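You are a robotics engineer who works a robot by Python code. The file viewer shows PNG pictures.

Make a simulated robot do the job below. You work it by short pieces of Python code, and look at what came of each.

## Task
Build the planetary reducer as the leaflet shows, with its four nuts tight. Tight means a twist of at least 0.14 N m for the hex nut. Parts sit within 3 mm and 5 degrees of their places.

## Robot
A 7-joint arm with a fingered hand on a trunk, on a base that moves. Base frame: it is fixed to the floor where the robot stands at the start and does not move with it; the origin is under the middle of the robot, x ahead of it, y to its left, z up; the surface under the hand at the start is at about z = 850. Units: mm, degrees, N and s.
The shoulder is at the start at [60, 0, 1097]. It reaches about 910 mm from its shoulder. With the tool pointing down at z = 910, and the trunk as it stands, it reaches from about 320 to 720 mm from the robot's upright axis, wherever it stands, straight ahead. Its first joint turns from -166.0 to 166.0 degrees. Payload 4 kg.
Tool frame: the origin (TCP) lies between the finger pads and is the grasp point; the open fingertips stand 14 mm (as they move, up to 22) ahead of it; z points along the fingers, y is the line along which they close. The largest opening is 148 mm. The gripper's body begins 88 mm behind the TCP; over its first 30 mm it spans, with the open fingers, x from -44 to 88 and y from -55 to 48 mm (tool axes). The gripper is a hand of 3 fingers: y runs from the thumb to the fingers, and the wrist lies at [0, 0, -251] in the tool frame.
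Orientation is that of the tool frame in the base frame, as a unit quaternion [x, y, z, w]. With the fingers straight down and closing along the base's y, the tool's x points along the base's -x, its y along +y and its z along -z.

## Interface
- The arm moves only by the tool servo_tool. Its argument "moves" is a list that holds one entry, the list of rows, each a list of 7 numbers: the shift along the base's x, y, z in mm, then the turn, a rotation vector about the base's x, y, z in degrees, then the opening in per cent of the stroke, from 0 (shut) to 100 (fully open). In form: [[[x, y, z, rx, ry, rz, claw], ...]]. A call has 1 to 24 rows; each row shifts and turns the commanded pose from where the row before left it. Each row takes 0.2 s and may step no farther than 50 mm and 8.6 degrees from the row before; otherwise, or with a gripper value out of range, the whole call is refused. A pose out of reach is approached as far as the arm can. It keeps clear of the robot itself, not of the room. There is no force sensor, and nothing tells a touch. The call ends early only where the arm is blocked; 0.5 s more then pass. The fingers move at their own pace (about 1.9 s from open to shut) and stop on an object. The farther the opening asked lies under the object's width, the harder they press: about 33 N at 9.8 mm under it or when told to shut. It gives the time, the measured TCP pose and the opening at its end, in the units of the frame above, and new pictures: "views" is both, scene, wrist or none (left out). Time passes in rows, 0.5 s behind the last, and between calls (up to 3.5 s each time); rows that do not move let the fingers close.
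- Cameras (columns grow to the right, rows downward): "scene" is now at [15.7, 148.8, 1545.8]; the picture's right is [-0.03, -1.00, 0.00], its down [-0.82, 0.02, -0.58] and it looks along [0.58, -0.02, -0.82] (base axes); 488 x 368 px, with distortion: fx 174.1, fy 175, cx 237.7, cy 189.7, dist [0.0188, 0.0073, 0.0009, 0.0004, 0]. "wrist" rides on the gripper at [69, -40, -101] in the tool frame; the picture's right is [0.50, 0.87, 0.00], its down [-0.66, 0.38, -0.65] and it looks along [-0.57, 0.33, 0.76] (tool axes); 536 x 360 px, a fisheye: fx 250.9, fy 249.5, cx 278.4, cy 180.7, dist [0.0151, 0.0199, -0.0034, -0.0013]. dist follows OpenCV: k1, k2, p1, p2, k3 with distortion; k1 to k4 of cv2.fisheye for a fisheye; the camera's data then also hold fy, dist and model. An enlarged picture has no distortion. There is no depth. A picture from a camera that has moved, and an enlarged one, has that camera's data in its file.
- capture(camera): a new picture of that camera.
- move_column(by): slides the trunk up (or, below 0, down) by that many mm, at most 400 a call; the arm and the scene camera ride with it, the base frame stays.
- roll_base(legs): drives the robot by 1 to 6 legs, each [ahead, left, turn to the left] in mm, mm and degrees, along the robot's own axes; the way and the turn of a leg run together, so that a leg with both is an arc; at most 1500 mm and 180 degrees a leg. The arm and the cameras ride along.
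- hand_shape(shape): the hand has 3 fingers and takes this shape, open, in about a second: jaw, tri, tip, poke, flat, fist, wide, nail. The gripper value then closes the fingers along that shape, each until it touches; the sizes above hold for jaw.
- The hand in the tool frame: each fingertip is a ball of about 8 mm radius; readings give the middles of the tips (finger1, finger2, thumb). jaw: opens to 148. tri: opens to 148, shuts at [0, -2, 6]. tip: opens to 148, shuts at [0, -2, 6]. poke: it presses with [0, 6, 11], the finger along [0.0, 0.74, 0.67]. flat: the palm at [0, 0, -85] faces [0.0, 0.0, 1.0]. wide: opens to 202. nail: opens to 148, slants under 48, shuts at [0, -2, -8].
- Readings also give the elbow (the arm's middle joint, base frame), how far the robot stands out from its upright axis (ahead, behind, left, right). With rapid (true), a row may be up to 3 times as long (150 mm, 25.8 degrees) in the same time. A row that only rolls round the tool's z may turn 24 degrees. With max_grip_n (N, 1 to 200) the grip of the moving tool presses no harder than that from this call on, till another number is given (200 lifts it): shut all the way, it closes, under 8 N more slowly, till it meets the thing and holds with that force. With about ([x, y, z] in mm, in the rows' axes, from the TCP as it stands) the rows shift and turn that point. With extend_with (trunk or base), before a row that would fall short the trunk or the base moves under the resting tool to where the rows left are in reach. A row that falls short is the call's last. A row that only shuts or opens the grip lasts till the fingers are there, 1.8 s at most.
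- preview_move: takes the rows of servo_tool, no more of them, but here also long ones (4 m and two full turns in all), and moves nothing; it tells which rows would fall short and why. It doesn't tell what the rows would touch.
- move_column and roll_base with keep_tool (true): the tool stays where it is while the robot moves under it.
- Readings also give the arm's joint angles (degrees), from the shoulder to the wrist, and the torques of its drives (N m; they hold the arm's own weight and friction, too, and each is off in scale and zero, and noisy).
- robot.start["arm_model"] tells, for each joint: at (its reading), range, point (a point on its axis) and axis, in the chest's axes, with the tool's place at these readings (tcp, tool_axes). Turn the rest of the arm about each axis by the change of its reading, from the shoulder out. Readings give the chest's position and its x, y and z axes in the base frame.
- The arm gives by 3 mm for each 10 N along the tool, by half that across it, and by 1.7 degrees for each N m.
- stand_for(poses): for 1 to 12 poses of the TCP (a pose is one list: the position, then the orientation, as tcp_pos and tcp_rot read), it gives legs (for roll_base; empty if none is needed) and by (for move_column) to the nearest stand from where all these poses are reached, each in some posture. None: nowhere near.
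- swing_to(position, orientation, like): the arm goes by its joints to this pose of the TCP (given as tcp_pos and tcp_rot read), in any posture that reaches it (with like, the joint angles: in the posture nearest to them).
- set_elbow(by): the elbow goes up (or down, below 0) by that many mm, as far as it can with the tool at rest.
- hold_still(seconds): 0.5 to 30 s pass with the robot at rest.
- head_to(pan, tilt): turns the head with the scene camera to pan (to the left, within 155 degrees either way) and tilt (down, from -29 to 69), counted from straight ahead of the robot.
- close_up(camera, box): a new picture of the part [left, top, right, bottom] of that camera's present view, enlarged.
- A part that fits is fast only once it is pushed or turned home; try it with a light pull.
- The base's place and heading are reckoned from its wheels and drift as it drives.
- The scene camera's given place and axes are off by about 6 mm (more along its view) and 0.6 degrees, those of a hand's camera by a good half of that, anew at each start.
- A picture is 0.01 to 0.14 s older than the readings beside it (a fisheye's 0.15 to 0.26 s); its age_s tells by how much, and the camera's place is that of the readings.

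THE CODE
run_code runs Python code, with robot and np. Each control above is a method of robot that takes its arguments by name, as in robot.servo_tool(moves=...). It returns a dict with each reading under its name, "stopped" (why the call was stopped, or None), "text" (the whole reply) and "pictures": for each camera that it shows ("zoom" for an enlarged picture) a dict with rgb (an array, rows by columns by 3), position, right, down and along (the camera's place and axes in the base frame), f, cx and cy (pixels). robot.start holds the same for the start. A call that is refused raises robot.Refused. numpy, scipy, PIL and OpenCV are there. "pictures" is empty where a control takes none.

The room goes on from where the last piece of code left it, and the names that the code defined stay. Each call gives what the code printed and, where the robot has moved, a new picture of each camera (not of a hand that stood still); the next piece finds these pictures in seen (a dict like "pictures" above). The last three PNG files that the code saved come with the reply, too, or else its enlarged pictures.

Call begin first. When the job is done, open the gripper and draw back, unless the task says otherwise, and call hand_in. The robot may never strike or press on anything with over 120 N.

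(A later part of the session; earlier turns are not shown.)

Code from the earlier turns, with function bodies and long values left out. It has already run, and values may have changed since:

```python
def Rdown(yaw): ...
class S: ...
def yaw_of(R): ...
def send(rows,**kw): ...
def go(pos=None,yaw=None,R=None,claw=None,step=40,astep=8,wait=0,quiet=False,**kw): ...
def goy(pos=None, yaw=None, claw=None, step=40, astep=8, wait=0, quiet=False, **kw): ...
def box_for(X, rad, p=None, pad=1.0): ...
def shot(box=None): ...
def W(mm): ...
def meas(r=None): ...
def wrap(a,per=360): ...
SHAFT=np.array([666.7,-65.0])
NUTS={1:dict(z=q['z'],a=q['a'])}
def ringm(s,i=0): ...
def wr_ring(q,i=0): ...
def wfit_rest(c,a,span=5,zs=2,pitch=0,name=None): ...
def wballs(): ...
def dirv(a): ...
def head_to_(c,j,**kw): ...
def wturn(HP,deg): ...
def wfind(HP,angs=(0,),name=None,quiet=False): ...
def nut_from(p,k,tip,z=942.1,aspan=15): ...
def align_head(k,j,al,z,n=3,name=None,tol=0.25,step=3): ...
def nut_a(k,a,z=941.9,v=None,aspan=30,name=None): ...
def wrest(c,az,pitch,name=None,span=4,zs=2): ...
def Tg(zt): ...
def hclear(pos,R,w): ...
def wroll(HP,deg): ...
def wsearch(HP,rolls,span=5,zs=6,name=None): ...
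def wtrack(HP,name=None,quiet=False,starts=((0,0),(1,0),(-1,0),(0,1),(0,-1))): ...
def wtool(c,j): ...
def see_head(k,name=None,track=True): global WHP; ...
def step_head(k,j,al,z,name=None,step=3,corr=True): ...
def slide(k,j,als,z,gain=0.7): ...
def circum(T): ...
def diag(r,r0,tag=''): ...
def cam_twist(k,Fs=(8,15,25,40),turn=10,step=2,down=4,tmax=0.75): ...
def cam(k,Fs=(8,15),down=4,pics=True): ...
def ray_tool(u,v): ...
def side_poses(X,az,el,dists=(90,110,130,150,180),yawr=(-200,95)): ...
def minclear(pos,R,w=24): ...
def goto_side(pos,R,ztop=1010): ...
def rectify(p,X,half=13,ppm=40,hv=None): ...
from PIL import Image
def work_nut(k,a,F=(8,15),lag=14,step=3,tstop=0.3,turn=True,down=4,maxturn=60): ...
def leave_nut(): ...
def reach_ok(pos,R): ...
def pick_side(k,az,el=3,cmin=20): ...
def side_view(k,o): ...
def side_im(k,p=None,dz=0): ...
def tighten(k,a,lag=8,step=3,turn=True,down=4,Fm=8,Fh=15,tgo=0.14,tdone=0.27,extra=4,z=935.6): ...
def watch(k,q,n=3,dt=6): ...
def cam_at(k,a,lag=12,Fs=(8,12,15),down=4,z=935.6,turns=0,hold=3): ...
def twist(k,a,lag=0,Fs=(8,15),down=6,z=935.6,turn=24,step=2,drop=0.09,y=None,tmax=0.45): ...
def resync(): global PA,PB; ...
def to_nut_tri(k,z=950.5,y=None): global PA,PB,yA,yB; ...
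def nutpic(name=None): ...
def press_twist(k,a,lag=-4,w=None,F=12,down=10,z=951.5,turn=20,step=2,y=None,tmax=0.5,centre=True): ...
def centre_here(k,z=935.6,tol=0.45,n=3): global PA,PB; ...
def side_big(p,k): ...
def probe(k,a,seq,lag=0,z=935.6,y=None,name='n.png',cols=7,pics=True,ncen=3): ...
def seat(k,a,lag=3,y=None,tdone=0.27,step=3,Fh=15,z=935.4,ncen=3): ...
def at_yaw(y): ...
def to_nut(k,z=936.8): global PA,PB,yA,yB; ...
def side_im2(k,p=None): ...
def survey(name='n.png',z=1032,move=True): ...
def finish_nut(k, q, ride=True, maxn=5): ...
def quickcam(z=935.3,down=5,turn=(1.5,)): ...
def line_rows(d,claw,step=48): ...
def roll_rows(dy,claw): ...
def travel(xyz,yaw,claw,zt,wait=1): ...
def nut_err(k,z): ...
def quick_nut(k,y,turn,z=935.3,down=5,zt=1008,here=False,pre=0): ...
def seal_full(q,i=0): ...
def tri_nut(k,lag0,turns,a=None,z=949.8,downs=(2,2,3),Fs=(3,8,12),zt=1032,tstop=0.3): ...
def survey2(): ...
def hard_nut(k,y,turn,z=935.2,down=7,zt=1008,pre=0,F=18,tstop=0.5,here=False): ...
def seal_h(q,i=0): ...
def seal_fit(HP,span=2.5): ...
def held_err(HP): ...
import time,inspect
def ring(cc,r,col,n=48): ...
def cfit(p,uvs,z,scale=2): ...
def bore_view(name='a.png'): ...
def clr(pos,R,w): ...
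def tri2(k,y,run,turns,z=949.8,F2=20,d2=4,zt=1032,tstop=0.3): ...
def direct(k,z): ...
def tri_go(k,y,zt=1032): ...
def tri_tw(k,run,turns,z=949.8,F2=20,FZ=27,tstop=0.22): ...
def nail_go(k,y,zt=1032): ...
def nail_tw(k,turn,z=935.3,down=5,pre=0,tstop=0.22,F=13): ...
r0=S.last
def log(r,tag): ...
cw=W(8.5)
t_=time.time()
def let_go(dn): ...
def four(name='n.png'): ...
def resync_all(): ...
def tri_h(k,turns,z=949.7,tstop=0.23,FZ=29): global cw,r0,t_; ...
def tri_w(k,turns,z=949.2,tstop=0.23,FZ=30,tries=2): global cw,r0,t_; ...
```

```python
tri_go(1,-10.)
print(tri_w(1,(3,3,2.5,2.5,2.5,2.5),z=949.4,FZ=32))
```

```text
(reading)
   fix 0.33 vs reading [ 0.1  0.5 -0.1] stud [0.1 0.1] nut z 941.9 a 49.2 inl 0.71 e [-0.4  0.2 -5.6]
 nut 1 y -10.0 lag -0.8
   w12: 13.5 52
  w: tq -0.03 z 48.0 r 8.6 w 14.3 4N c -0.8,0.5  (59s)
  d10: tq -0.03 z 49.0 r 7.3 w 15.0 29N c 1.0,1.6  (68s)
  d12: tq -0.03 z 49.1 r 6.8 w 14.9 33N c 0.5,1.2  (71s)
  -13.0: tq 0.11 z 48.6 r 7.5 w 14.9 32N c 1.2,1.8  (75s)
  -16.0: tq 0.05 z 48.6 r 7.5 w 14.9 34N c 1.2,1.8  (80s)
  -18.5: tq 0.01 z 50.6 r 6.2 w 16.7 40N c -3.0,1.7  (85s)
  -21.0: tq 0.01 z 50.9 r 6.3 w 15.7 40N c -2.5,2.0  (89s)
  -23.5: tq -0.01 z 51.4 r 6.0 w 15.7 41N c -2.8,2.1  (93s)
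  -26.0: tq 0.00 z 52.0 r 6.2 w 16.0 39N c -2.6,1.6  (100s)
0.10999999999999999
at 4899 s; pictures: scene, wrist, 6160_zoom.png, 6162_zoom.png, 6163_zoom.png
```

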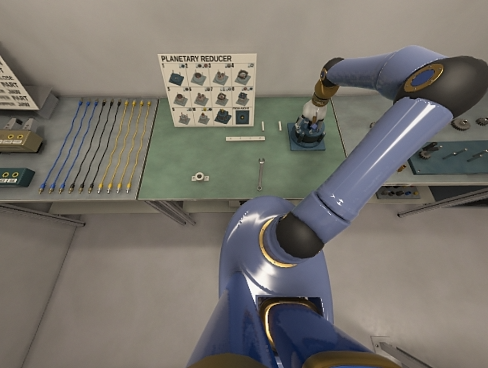

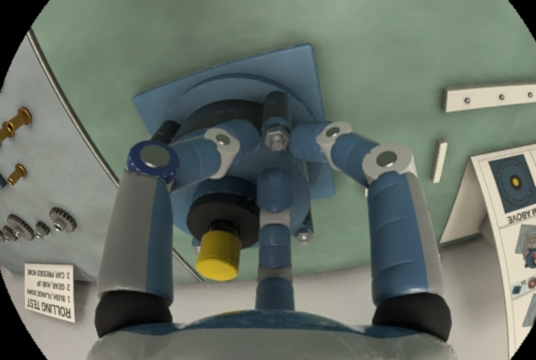

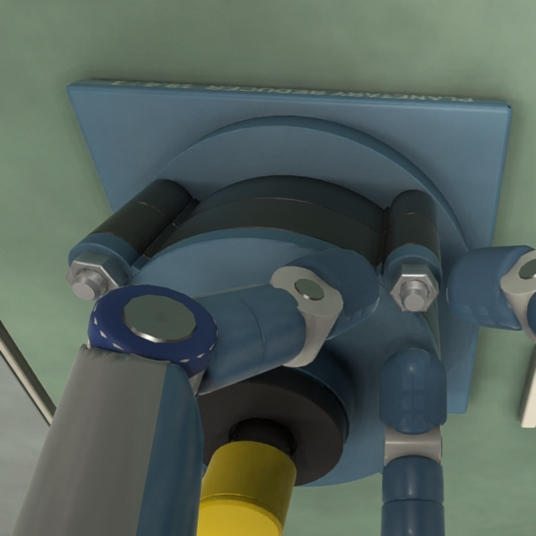

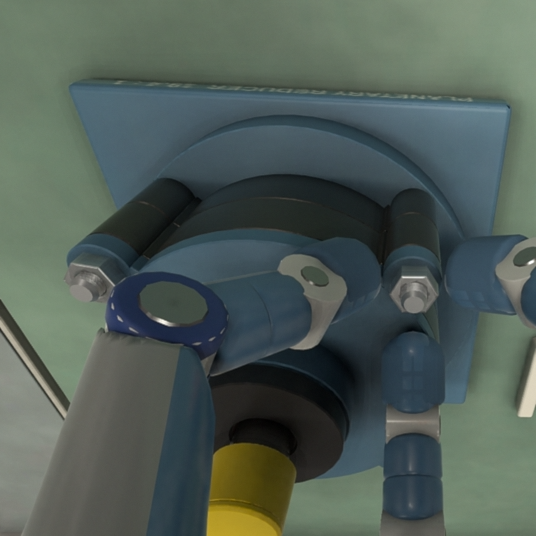

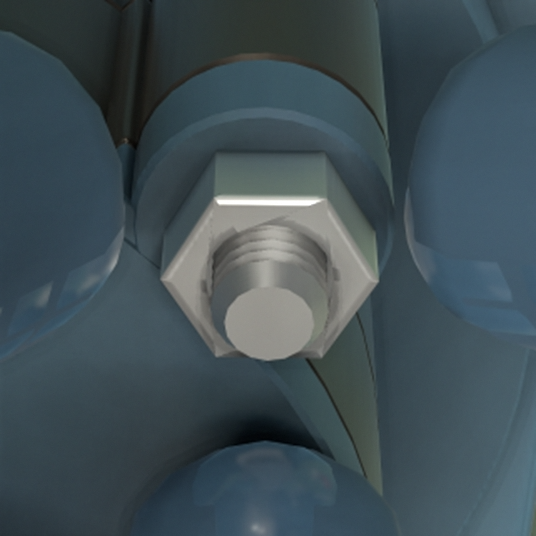

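```python
send([[0,0,3,0,0,0,W(22)]]+roll_rows(-13-S.yaw,W(22))+[[0]*6+[W(22)]]); S.yaw=-13.
e,v=nut_err(1,953.5); print(e)
send([[e[0],e[1],e[2]/2,0,0,0,W(22)],[0,0,e[2]/2,0,0,0,W(22)]]+[[0]*6+[W(22)]]*2)
print(tri_w(1,(2.5,2.5,2.5,2.5,2.5),z=949.7,FZ=29,tries=1))
```

```text
(reading)
[  0.38   0.85 -12.5 ]
   fix 0.34 vs reading [-0.7  0.2 -0.6] stud [-0.  0.] nut z 941.9 a 46.3 inl 0.68 e [-0.2  0.2 -4.3]
 nut 1 y -13.0 lag -0.7
   w12: 13.7 28
  w: tq -0.06 z 48.2 r 8.3 w 14.2 6N c 0.1,-1.1  (35s)
  d10: tq 0.02 z 49.4 r 8.7 w 15.3 30N c -1.0,-2.5  (47s)
  -15.5: tq 0.03 z 49.4 r 8.2 w 15.3 31N c -1.3,-2.2  (52s)
  -18.0: tq 0.01 z 49.8 r 8.2 w 15.3 31N c -1.3,-2.2  (55s)
  -20.5: tq 0.03 z 49.9 r 8.8 w 15.2 29N c -1.3,-3.4  (59s)
  -23.0: tq 0.04 z 49.8 r 8.8 w 15.2 28N c -1.2,-3.4  (63s)
  -25.5: tq 0.03 z 49.8 r 8.8 w 15.1 29N c -1.2,-3.4  (67s)
0.04
at 4909 s; pictures: scene, wrist, 6178_zoom.png, 6180_zoom.png, 6181_zoom.png
```

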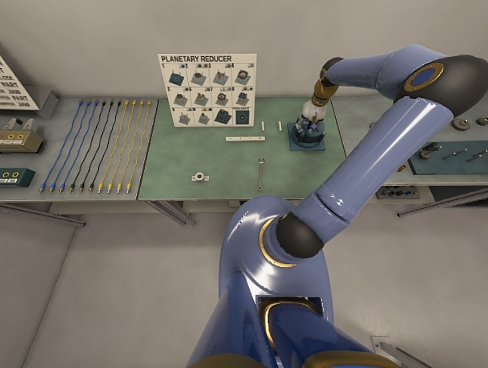

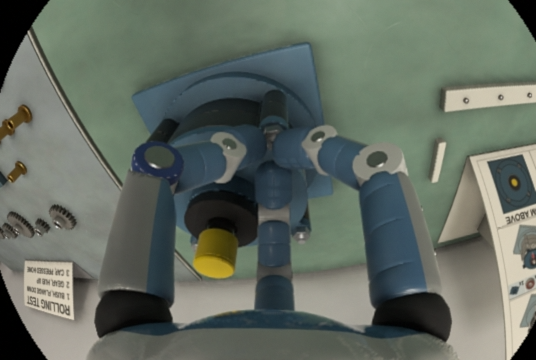

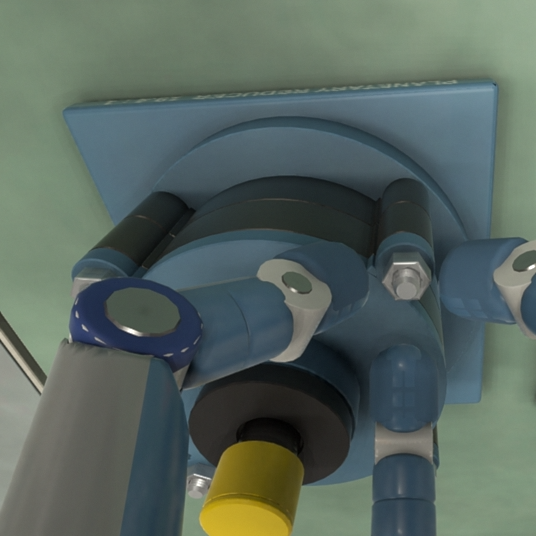

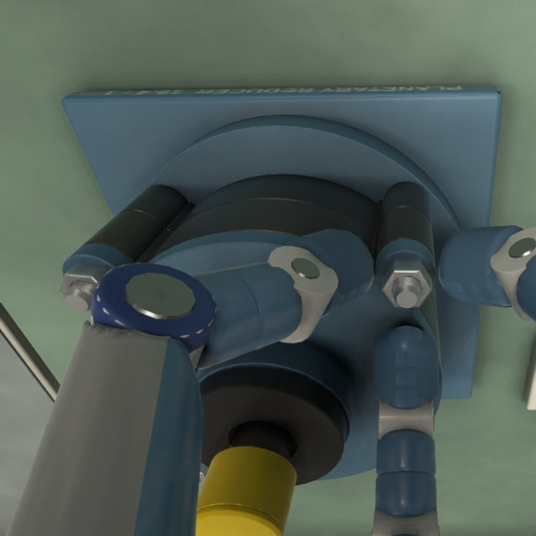

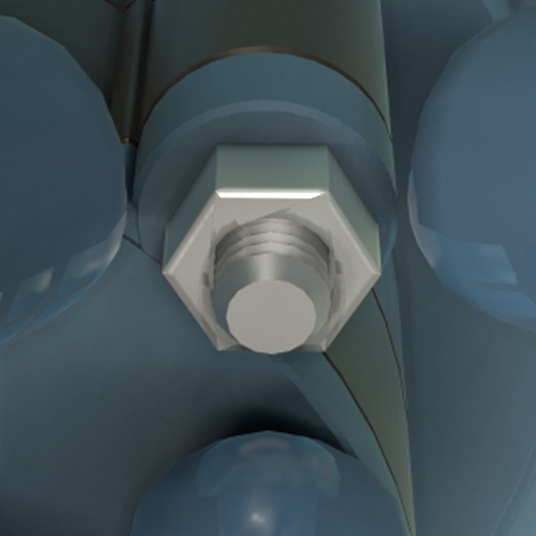

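```python
def tri_v(k,turns,z=949.6,tstop=0.22,FZ=29):
    global r0,t_,cw
    cw=W(12); t_=time.time()
    e,q=direct(k,z); r0=S.last; print(' nut',k,'y %.1f lag %.1f'%(S.yaw,wrap(q['a']-S.yaw,60)))
    send([[e[0],e[1],0,0,0,0,W(22)],[0,0,e[2],0,0,0,W(22)],[0]*6+[W(17)]],max_grip_n=200)
    r=send([[0]*6+[cw]]); log(r,'w12')
    dn=10; r=send([[0,0,-2.5,0,0,0,cw]]*4); tq,fz=log(r,'d10')
    cw=W(8.5); d=float(np.clip((FZ-fz)/2.2,0,4)); dn+=d; r=send([[0,0,-d,0,0,0,cw],[0]*6+[cw]]); tq,fz=log(r,'w8.5')
    pk=0
    for x in turns:
        if r['stopped'] or fz>38: break
        r=send([[0,0,0,0,0,-x,cw]]); S.yaw-=x; tq,fz=log(r,'%.1f'%S.yaw); pk=max(pk,tq)
        if tq>tstop or (pk>0.17 and tq<pk-0.08): break
    st=r['stopped']; let_go(dn)
    if st: resync_all()
    return pk
send([[0,0,-4,0,0,0,W(22)]]+roll_rows(-13-S.yaw,W(22))+[[0]*6+[W(22)]]); S.yaw=-13.
e,v=nut_err(1,953.5); print(e)
send([[e[0],e[1],e[2]/2,0,0,0,W(22)],[0,0,e[2]/2,0,0,0,W(22)]]+[[0]*6+[W(22)]]*2)
print(tri_v(1,(2.5,2.5,2.5,2.5,2.5)))
```

```text
(reading)
[ 0.64 -0.33 -8.  ]
   fix 0.33 vs reading [-0.1 -0.1 -1.1] stud [0.1 0. ] nut z 941.9 a 46.5 inl 0.62 e [-0.2 -0.2 -3.5]
 nut 1 y -13.0 lag -0.5
  w12: tq -0.06 z 47.7 r 10.5 w 13.4 7N c -0.1,-0.7  (29s)
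  d10: tq 0.03 z 48.3 r 8.9 w 12.0 21N c 0.4,-0.8  (41s)
  w8.5: tq -0.05 z 47.6 r 8.1 w 12.8 26N c 0.0,0.3  (54s)
  -15.5: tq 0.00 z 46.0 r 8.2 w 13.8 32N c -0.0,-0.1  (64s)
STOPPED stopped in row 1: the arm was blocked; the commanded pose is now the measured one
clock: 4916.4
tcp_pos: [605.5, -28.7, 951.5]
tcp_rot: [0.152, 0.988, -0.003, 0.005]
gripper_width: 11.0
shape: tri
fingertips: [[8.8, 4.9, 4.1], [-8.0, 5.2, 3.5], [0.2, -11.2, 5.0]]
joint angles: [48.5, 48.5, 46.1, 93.8, -41.3, 55.6, -42.5]
joint torques: [-0.73, -10.54, 2.45, -2.64, 0.02, -0.52, 0.07]
elbow: [348.5, -147.2, 1358.3]
joints allow a turn about the tool's z of: [290.0, -140.0]
trunk travel left (down, up): [-592.0, -2.0]
robot x, y, heading: [44.4, -54.6, 17.8]
stands out: [597.0, 341.0, 329.0, 309.0]
chest position: [44.1, -52.2, 1155.9]
chest axes: [[0.9524, 0.305, 0.0008], [-0.305, 0.9524, -0.0002], [-0.0008, -0.0001, 1.0]]
head pan, tilt: [0.0, 68.7]
stopped in row 1: the arm was blocked; the commanded pose is now the measured one
  -18.0: tq 0.03 z 47.3 r 10.3 w 11.0 11N c 0.3,-0.9  (83s)
0.030000000000000006
at 4918 s; pictures: scene, wrist, 6194_zoom.png, 6196_zoom.png, 6197_zoom.png
```

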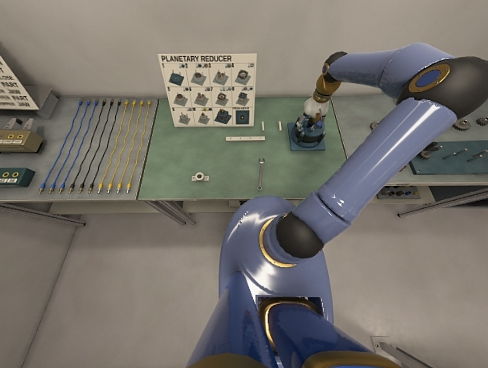

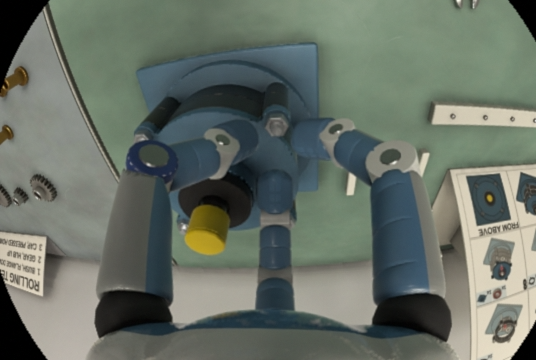

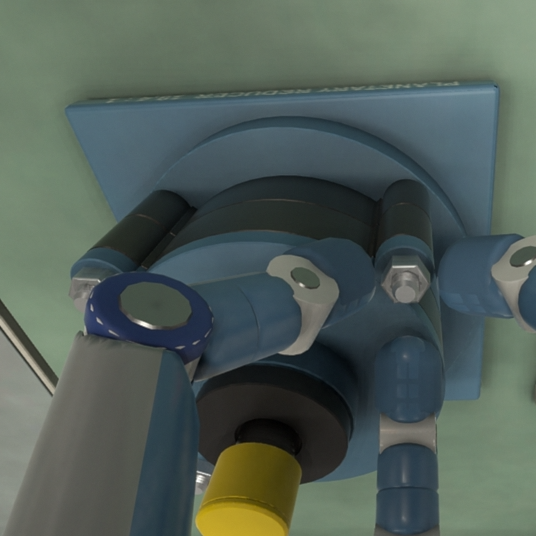

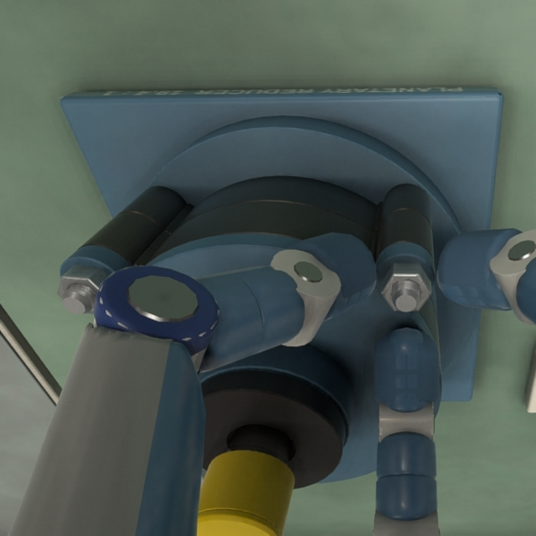

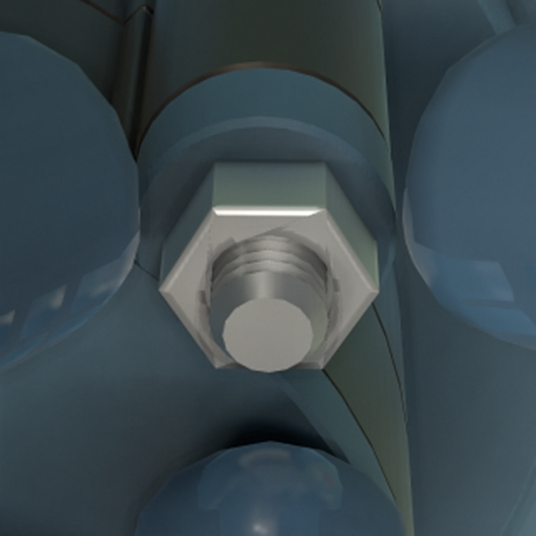

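```python
NUTS[1]['a']=45.; NUTS[2]['a']=36.; NUTS[3]['a']=16.
o=survey2()
a3=o[3] if NUTS[3]['inl']>0.4 else 17.
back=(a3-39)%60; print('back',back)
y=-200+back+1
y=min(y,-148)
tri_go(3,y)
run=max(0,(y+197))
print(tri_tw(3,run,(3,3,3,2.5,2.5),tstop=0.24,FZ=27,F2=20))
```

```text
t=4921 {0: 39.0, 1: 47.2, 2: 43.2, 3: 17.0} inl [0.65, 0.66, 0.64, 0.55] fix 0.71
back 38.0
   fix 0.52 vs reading [0.3 0.8 0.2] stud [-0.1  0. ] nut z 942.2 a 16.5 inl 0.61 e [ 0.5 -0.1 -3.8]
 nut 3 y -161.0 lag -2.5
   F8:0.02/z48.3/r9.5/16N/c-0.2,-0.4 F20:-0.01/z48.1/r7.9/29N/c-0.4,0.1 -200:0.01/z48.1/r7.9/28N/c-0.4,0.1 -203:0.12/z48.2/r7.9/28N/c-0.5,0.2 -206:0.03/z49.8/r6.1/30N/c0.1,0.7 -208:0.06/z49.9/r5.6/30N/c0.7,0.2 -211:0.06/z50.4/r5.7/30N/c0.5,0.3 wall 88
0.12
at 4936 s; pictures: scene, wrist, 6216_zoom.png, 6218_zoom.png, 6219_zoom.png
```

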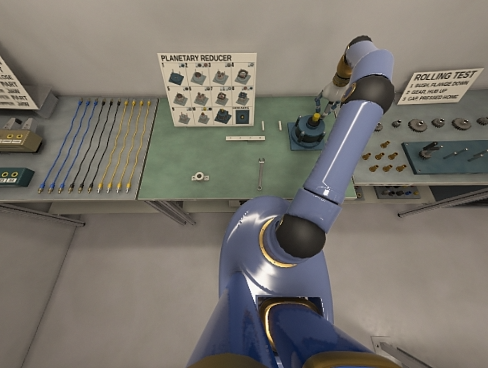

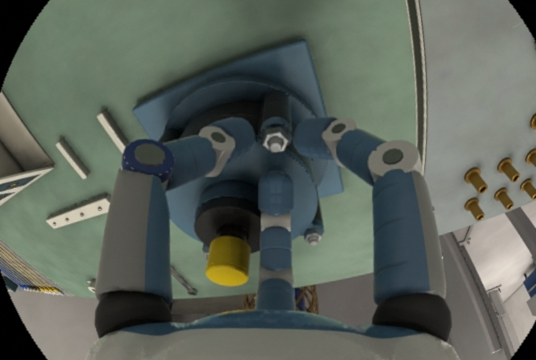

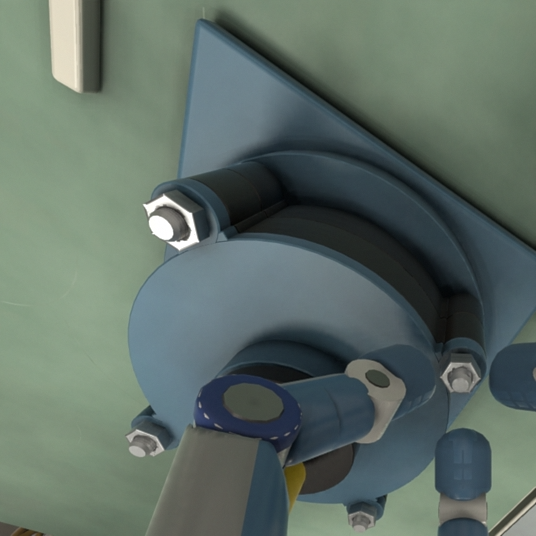

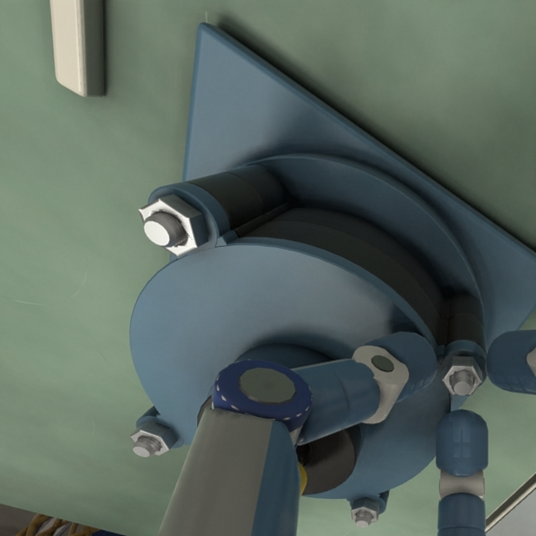

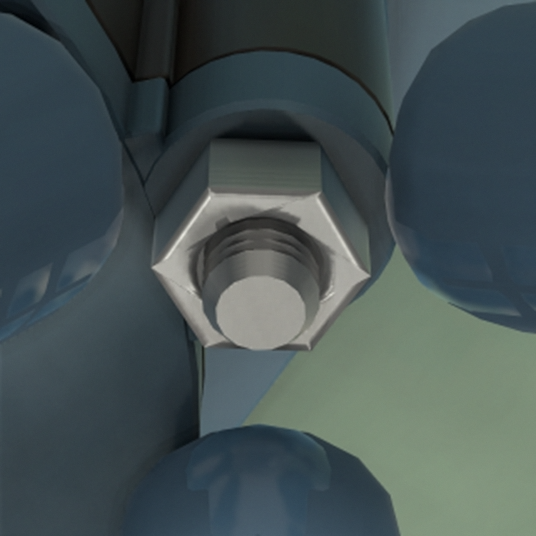

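```python
NUTS[3]['a']=39.
def again(k,y):
    send([[0,0,-4,0,0,0,W(22)]]+roll_rows(y-S.yaw,W(22))+[[0]*6+[W(22)]]); S.yaw=y
    e,v=nut_err(k,953.5); assert np.linalg.norm(e[:2])<4
    send([[e[0],e[1],e[2]/2,0,0,0,W(22)],[0,0,e[2]/2,0,0,0,W(22)]]+[[0]*6+[W(22)]]*2)
again(3,-198.)
pk=tri_w(3,(2.5,2.5,2.5,2.5,2.5),z=949.6,FZ=28,tries=1,tstop=0.2); print(pk)
```

```text
(reading)
   fix 0.42 vs reading [0.5 0.  0.1] stud [-0.  -0.1] nut z 942.2 a 39.0 inl 0.61 e [-0.6  0.2 -3.6]
 nut 3 y -198.0 lag -3.0
   w12: 13.6 41
  w: tq -0.01 z 49.4 r 8.5 w 13.4 6N c -0.6,-0.4  (46s)
  d10: tq 0.01 z 50.1 r 8.4 w 14.0 26N c 0.4,-1.5  (56s)
  -200.5: tq 0.04 z 48.1 r 9.0 w 13.7 23N c 1.4,-1.0  (61s)
  -203.0: tq 0.04 z 47.7 r 9.0 w 13.9 23N c 1.4,-1.0  (67s)
  -205.5: tq 0.02 z 47.5 r 9.1 w 13.9 21N c 1.9,-1.0  (73s)
  -208.0: tq 0.06 z 48.2 r 9.4 w 13.8 26N c 1.3,-0.6  (79s)
  -210.5: tq 0.05 z 48.2 r 9.4 w 14.4 27N c 1.3,-0.6  (88s)
0.060000000000000005
at 4946 s; pictures: scene, wrist, 6231_zoom.png, 6233_zoom.png, 6234_zoom.png
```

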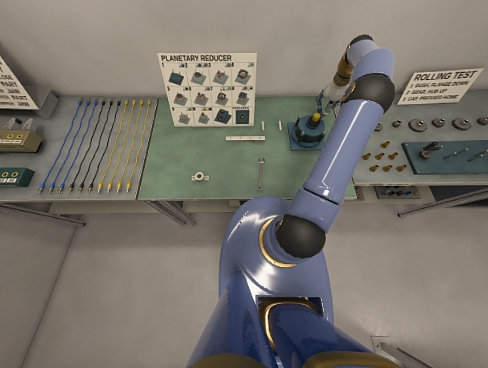

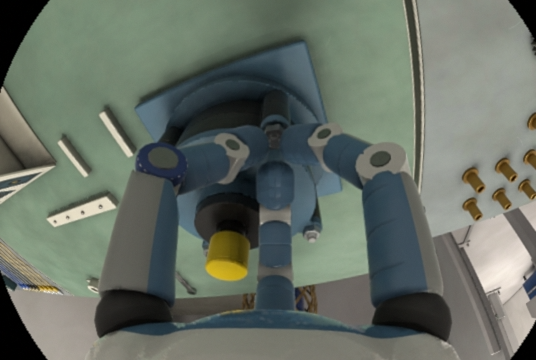

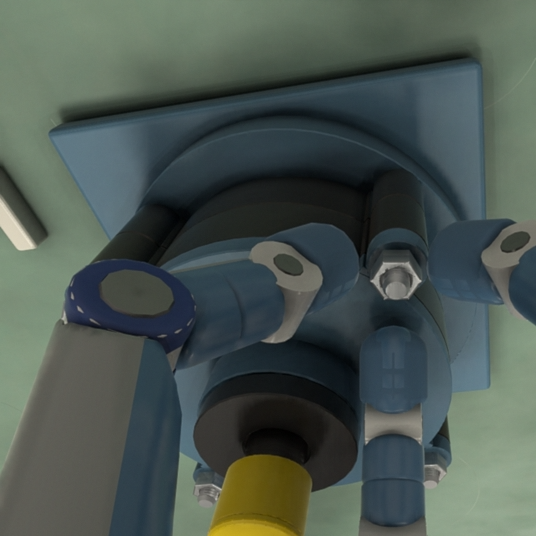

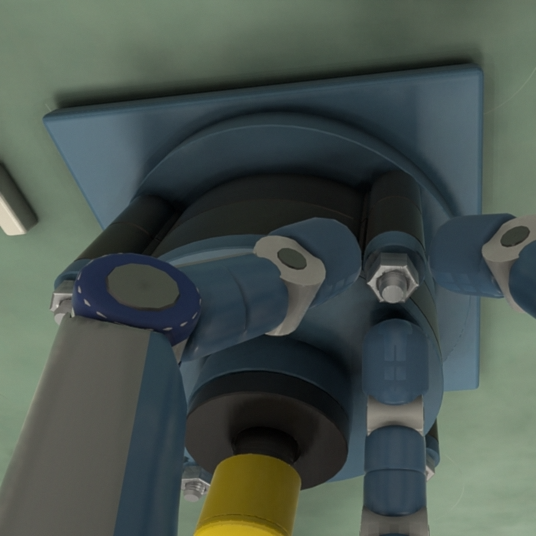

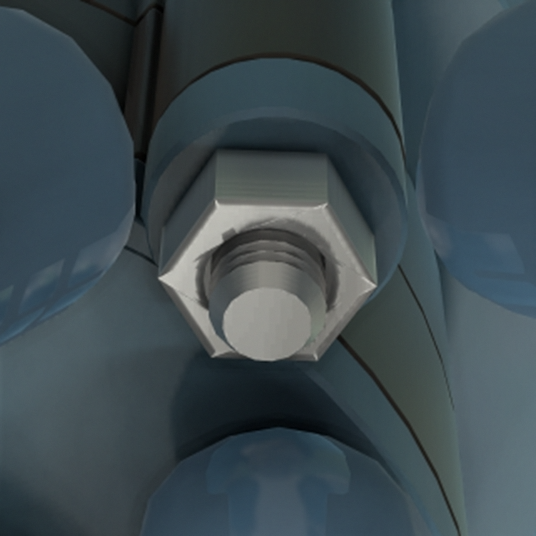

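```python
def hm(): return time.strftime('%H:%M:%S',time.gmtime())
for i in range(3):
    if hm()>'15:38:45': break
    again(3,-198.)
    pk=tri_tw(3,0,(2.5,2.5,2.5,2.5),z=949.5,tstop=0.19,FZ=28,F2=20); print(pk,hm())
    if np.linalg.norm(meas()[0]-S.pos)>3 or abs(wrap(yaw_of(meas()[1])-S.yaw,360))>1.2: resync_all(); goy([S.pos[0],S.pos[1],962],quiet=True)
    if pk>0.17: break
```

```text
fix 0.42 vs reading [ 0.6 -0.1 -0.4] stud [-0. -0.] nut z 942.1 a 39.1 inl 0.66 e [ 0.4  1.  -3.8]
 nut 3 y -198.0 lag -2.9
   F8:0.03/z48.3/r9.0/13N/c-1.1,-0.6 F20:-0.04/z46.6/r7.7/27N/c-0.5,0.8 -200:0.02/z46.6/r7.7/28N/c-0.5,0.8 -203:0.18/z46.4/r7.7/28N/c-0.6,0.9 -206:0.22/z46.6/r8.3/27N/c0.2,1.4 wall 77
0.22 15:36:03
at 4954 s; pictures: scene, wrist, 6247_zoom.png, 6249_zoom.png, 6250_zoom.png
```

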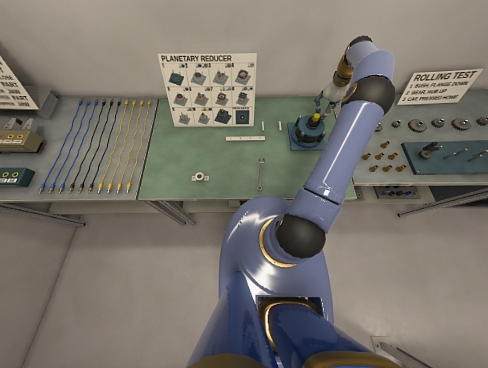

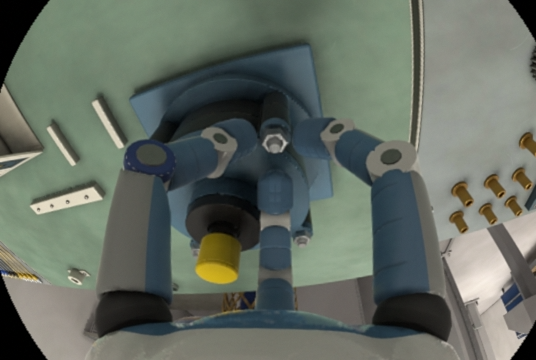

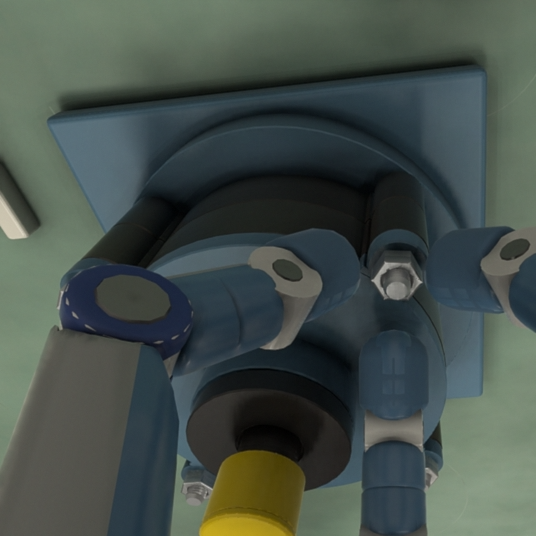

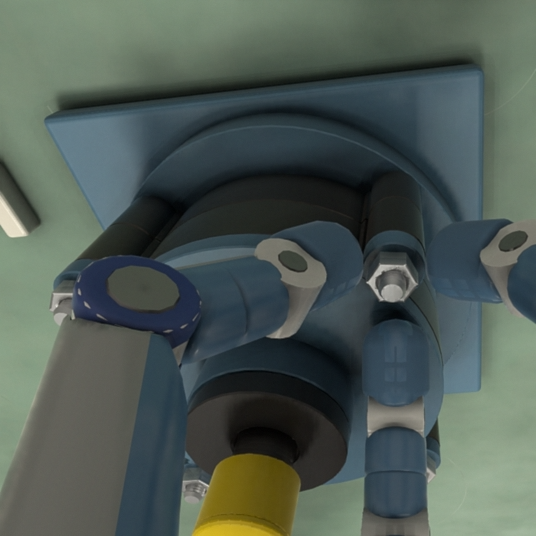

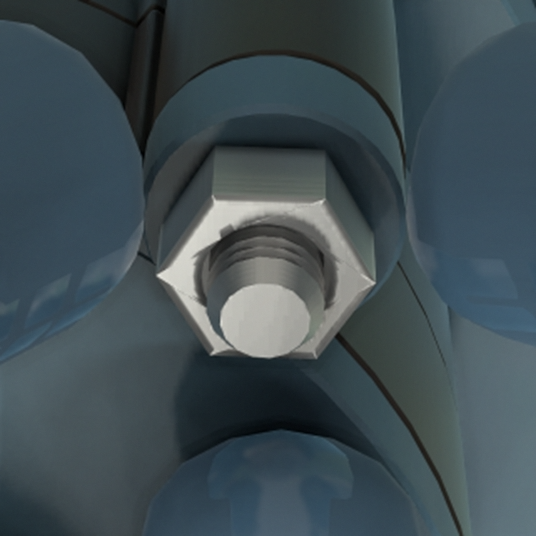

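```python
o=survey2(); print(hm())
p2=shot(box_for([*SHAFT,955],75)); Image.fromarray((255*(p2['rgb']/255.)**0.7).astype(np.uint8)).resize((1072,1072),Image.LANCZOS).save('b.png')
```

```text
t=4959 {0: 40.9, 1: 49.4, 2: 47.2, 3: 39.5} inl [0.62, 0.64, 0.73, 0.57] fix 0.69
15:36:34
at 4961 s; pictures: scene, wrist, b.png
```

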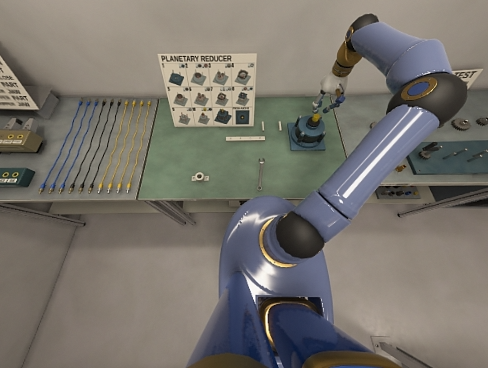

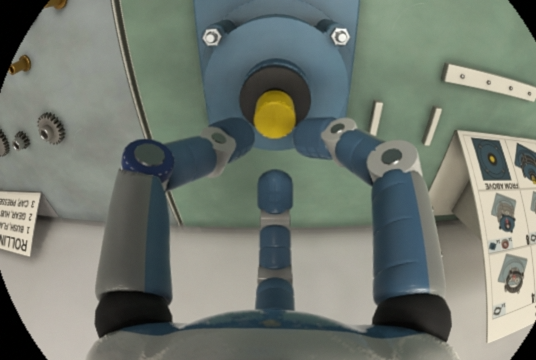

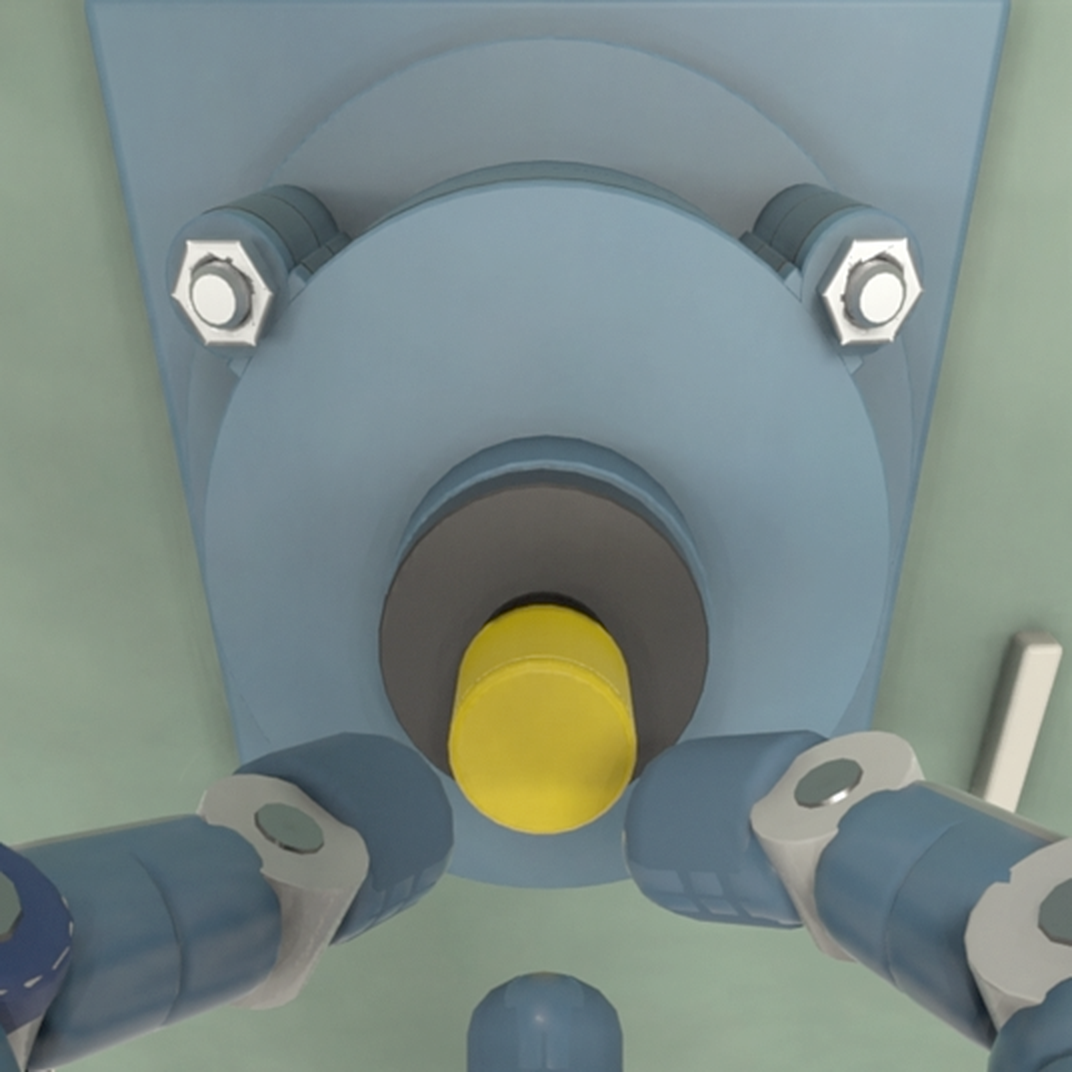

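```python
for k,y,turns in ((2,-12.,(4,4,3,2.5,2.5,2.5)),(0,-78.,(3,3,2.5,2.5,2.5))):
    if hm()>'15:39:45': break
    try:
        tri_go(k,y); pk=tri_tw(k,0,turns,z=949.5,tstop=0.19,FZ=27,F2=20); print(pk,hm())
    except Exception as ex: print('ERR',ex)
    if np.linalg.norm(meas()[0]-S.pos)>3 or abs(wrap(yaw_of(meas()[1])-S.yaw,360))>1.2: resync_all()
o=survey2()
send([[0,0,40,0,0,0,W(60)],[0,0,40,0,0,0,100]]+line_rows([-110,0,20],100)+[[0]*6+[100]]*3); print(meas()[0],S.last['gripper_width'],hm())
p2=shot(box_for([*SHAFT,930],110)); Image.fromarray((255*(p2['rgb']/255.)**0.7).astype(np.uint8)).resize((900,900),Image.LANCZOS).save('b.png')
```

```text
(reading)
   fix 0.31 vs reading [0.2 0.3 0.6] stud [0.1 0.1] nut z 942.1 a 47.1 inl 0.71 e [-1.2  2.1 -3.8]
 nut 2 y -12.0 lag -0.9
STOPPED stopped in row 3: the arm was blocked; the commanded pose is now the measured one
clock: 4968.9
tcp_pos: [631.0, -122.7, 957.5]
tcp_rot: [0.105, 0.995, -0.001, 0.0]
gripper_width: 0.0
shape: tri
fingertips: [[-10.2, 3.3, -1.4], [-8.0, -8.6, 1.2], [-1.4, -0.5, 3.3]]
joint angles: [59.0, 55.3, 52.5, 84.3, -46.7, 63.8, -57.6]
joint torques: [-1.94, -13.41, 4.84, -2.13, 0.75, -0.2, 0.05]
elbow: [339.1, -203.3, 1330.2]
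joints allow a turn about the tool's z of: [290.0, -120.0]
trunk travel left (down, up): [-591.0, -1.0]
robot x, y, heading: [44.6, -54.6, 17.7]
stands out: [586.0, 341.0, 329.0, 320.0]
chest position: [45.6, -51.2, 1154.0]
chest axes: [[0.9524, 0.3048, 0.0004], [-0.3048, 0.9524, 0.0001], [-0.0003, -0.0002, 1.0]]
head pan, tilt: [0.0, 68.7]
stopped in row 3: the arm was blocked; the commanded pose is now the measured one
   F8:0.01/z47.7/r8.1/21N/c-1.7,-0.5 F20:0.01/z56.5/r6.3/7N/c-7.4,-2.3 wall 83
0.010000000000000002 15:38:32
   fix 0.42 vs reading [-0.3 -0.6  0.1] stud [ 0.1 -0.1] nut z 942.0 a 40.9 inl 0.64 e [ 0.6  0.4 -3.6]
 nut 0 y -78.0 lag -1.1
   F8:-0.02/z47.6/r8.6/19N/c-1.2,-0.4 F20:0.03/z48.7/r7.6/26N/c-2.3,-1.6 -81:0.08/z48.3/r7.0/27N/c-2.1,-0.5 -84:0.02/z52.0/r6.4/35N/c3.0,3.2 -86:0.04/z52.6/r9.0/35N/c5.6,5.1 -89:-0.01/z52.0/r14.2/39N/c5.6,11.1 -92:-0.04/z51.6/r16.1/31N/c10.4,9.7 wall 116
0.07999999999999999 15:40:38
 t=4987 {0: 41.2, 1: 50.0, 2: 49.8, 3: 49.6} inl [0.64, 0.66, 0.62, 0.62] fix 0.70
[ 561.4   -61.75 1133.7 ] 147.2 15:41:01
at 4992 s; pictures: scene, wrist, b.png
```

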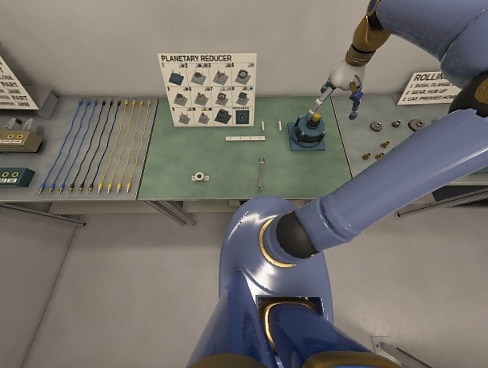

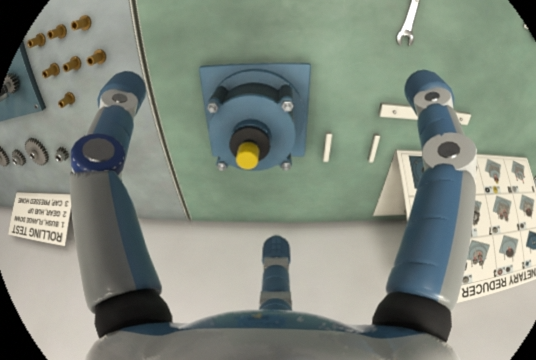

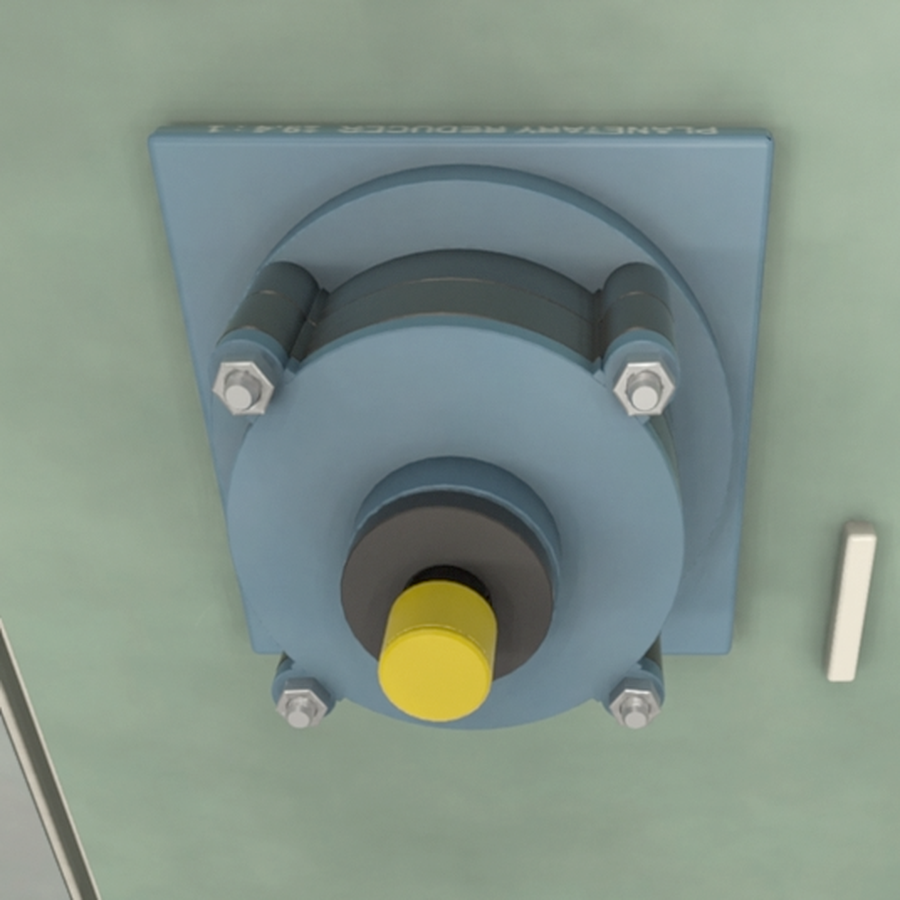

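Request:
hand_in()

```text
Handed in.
```

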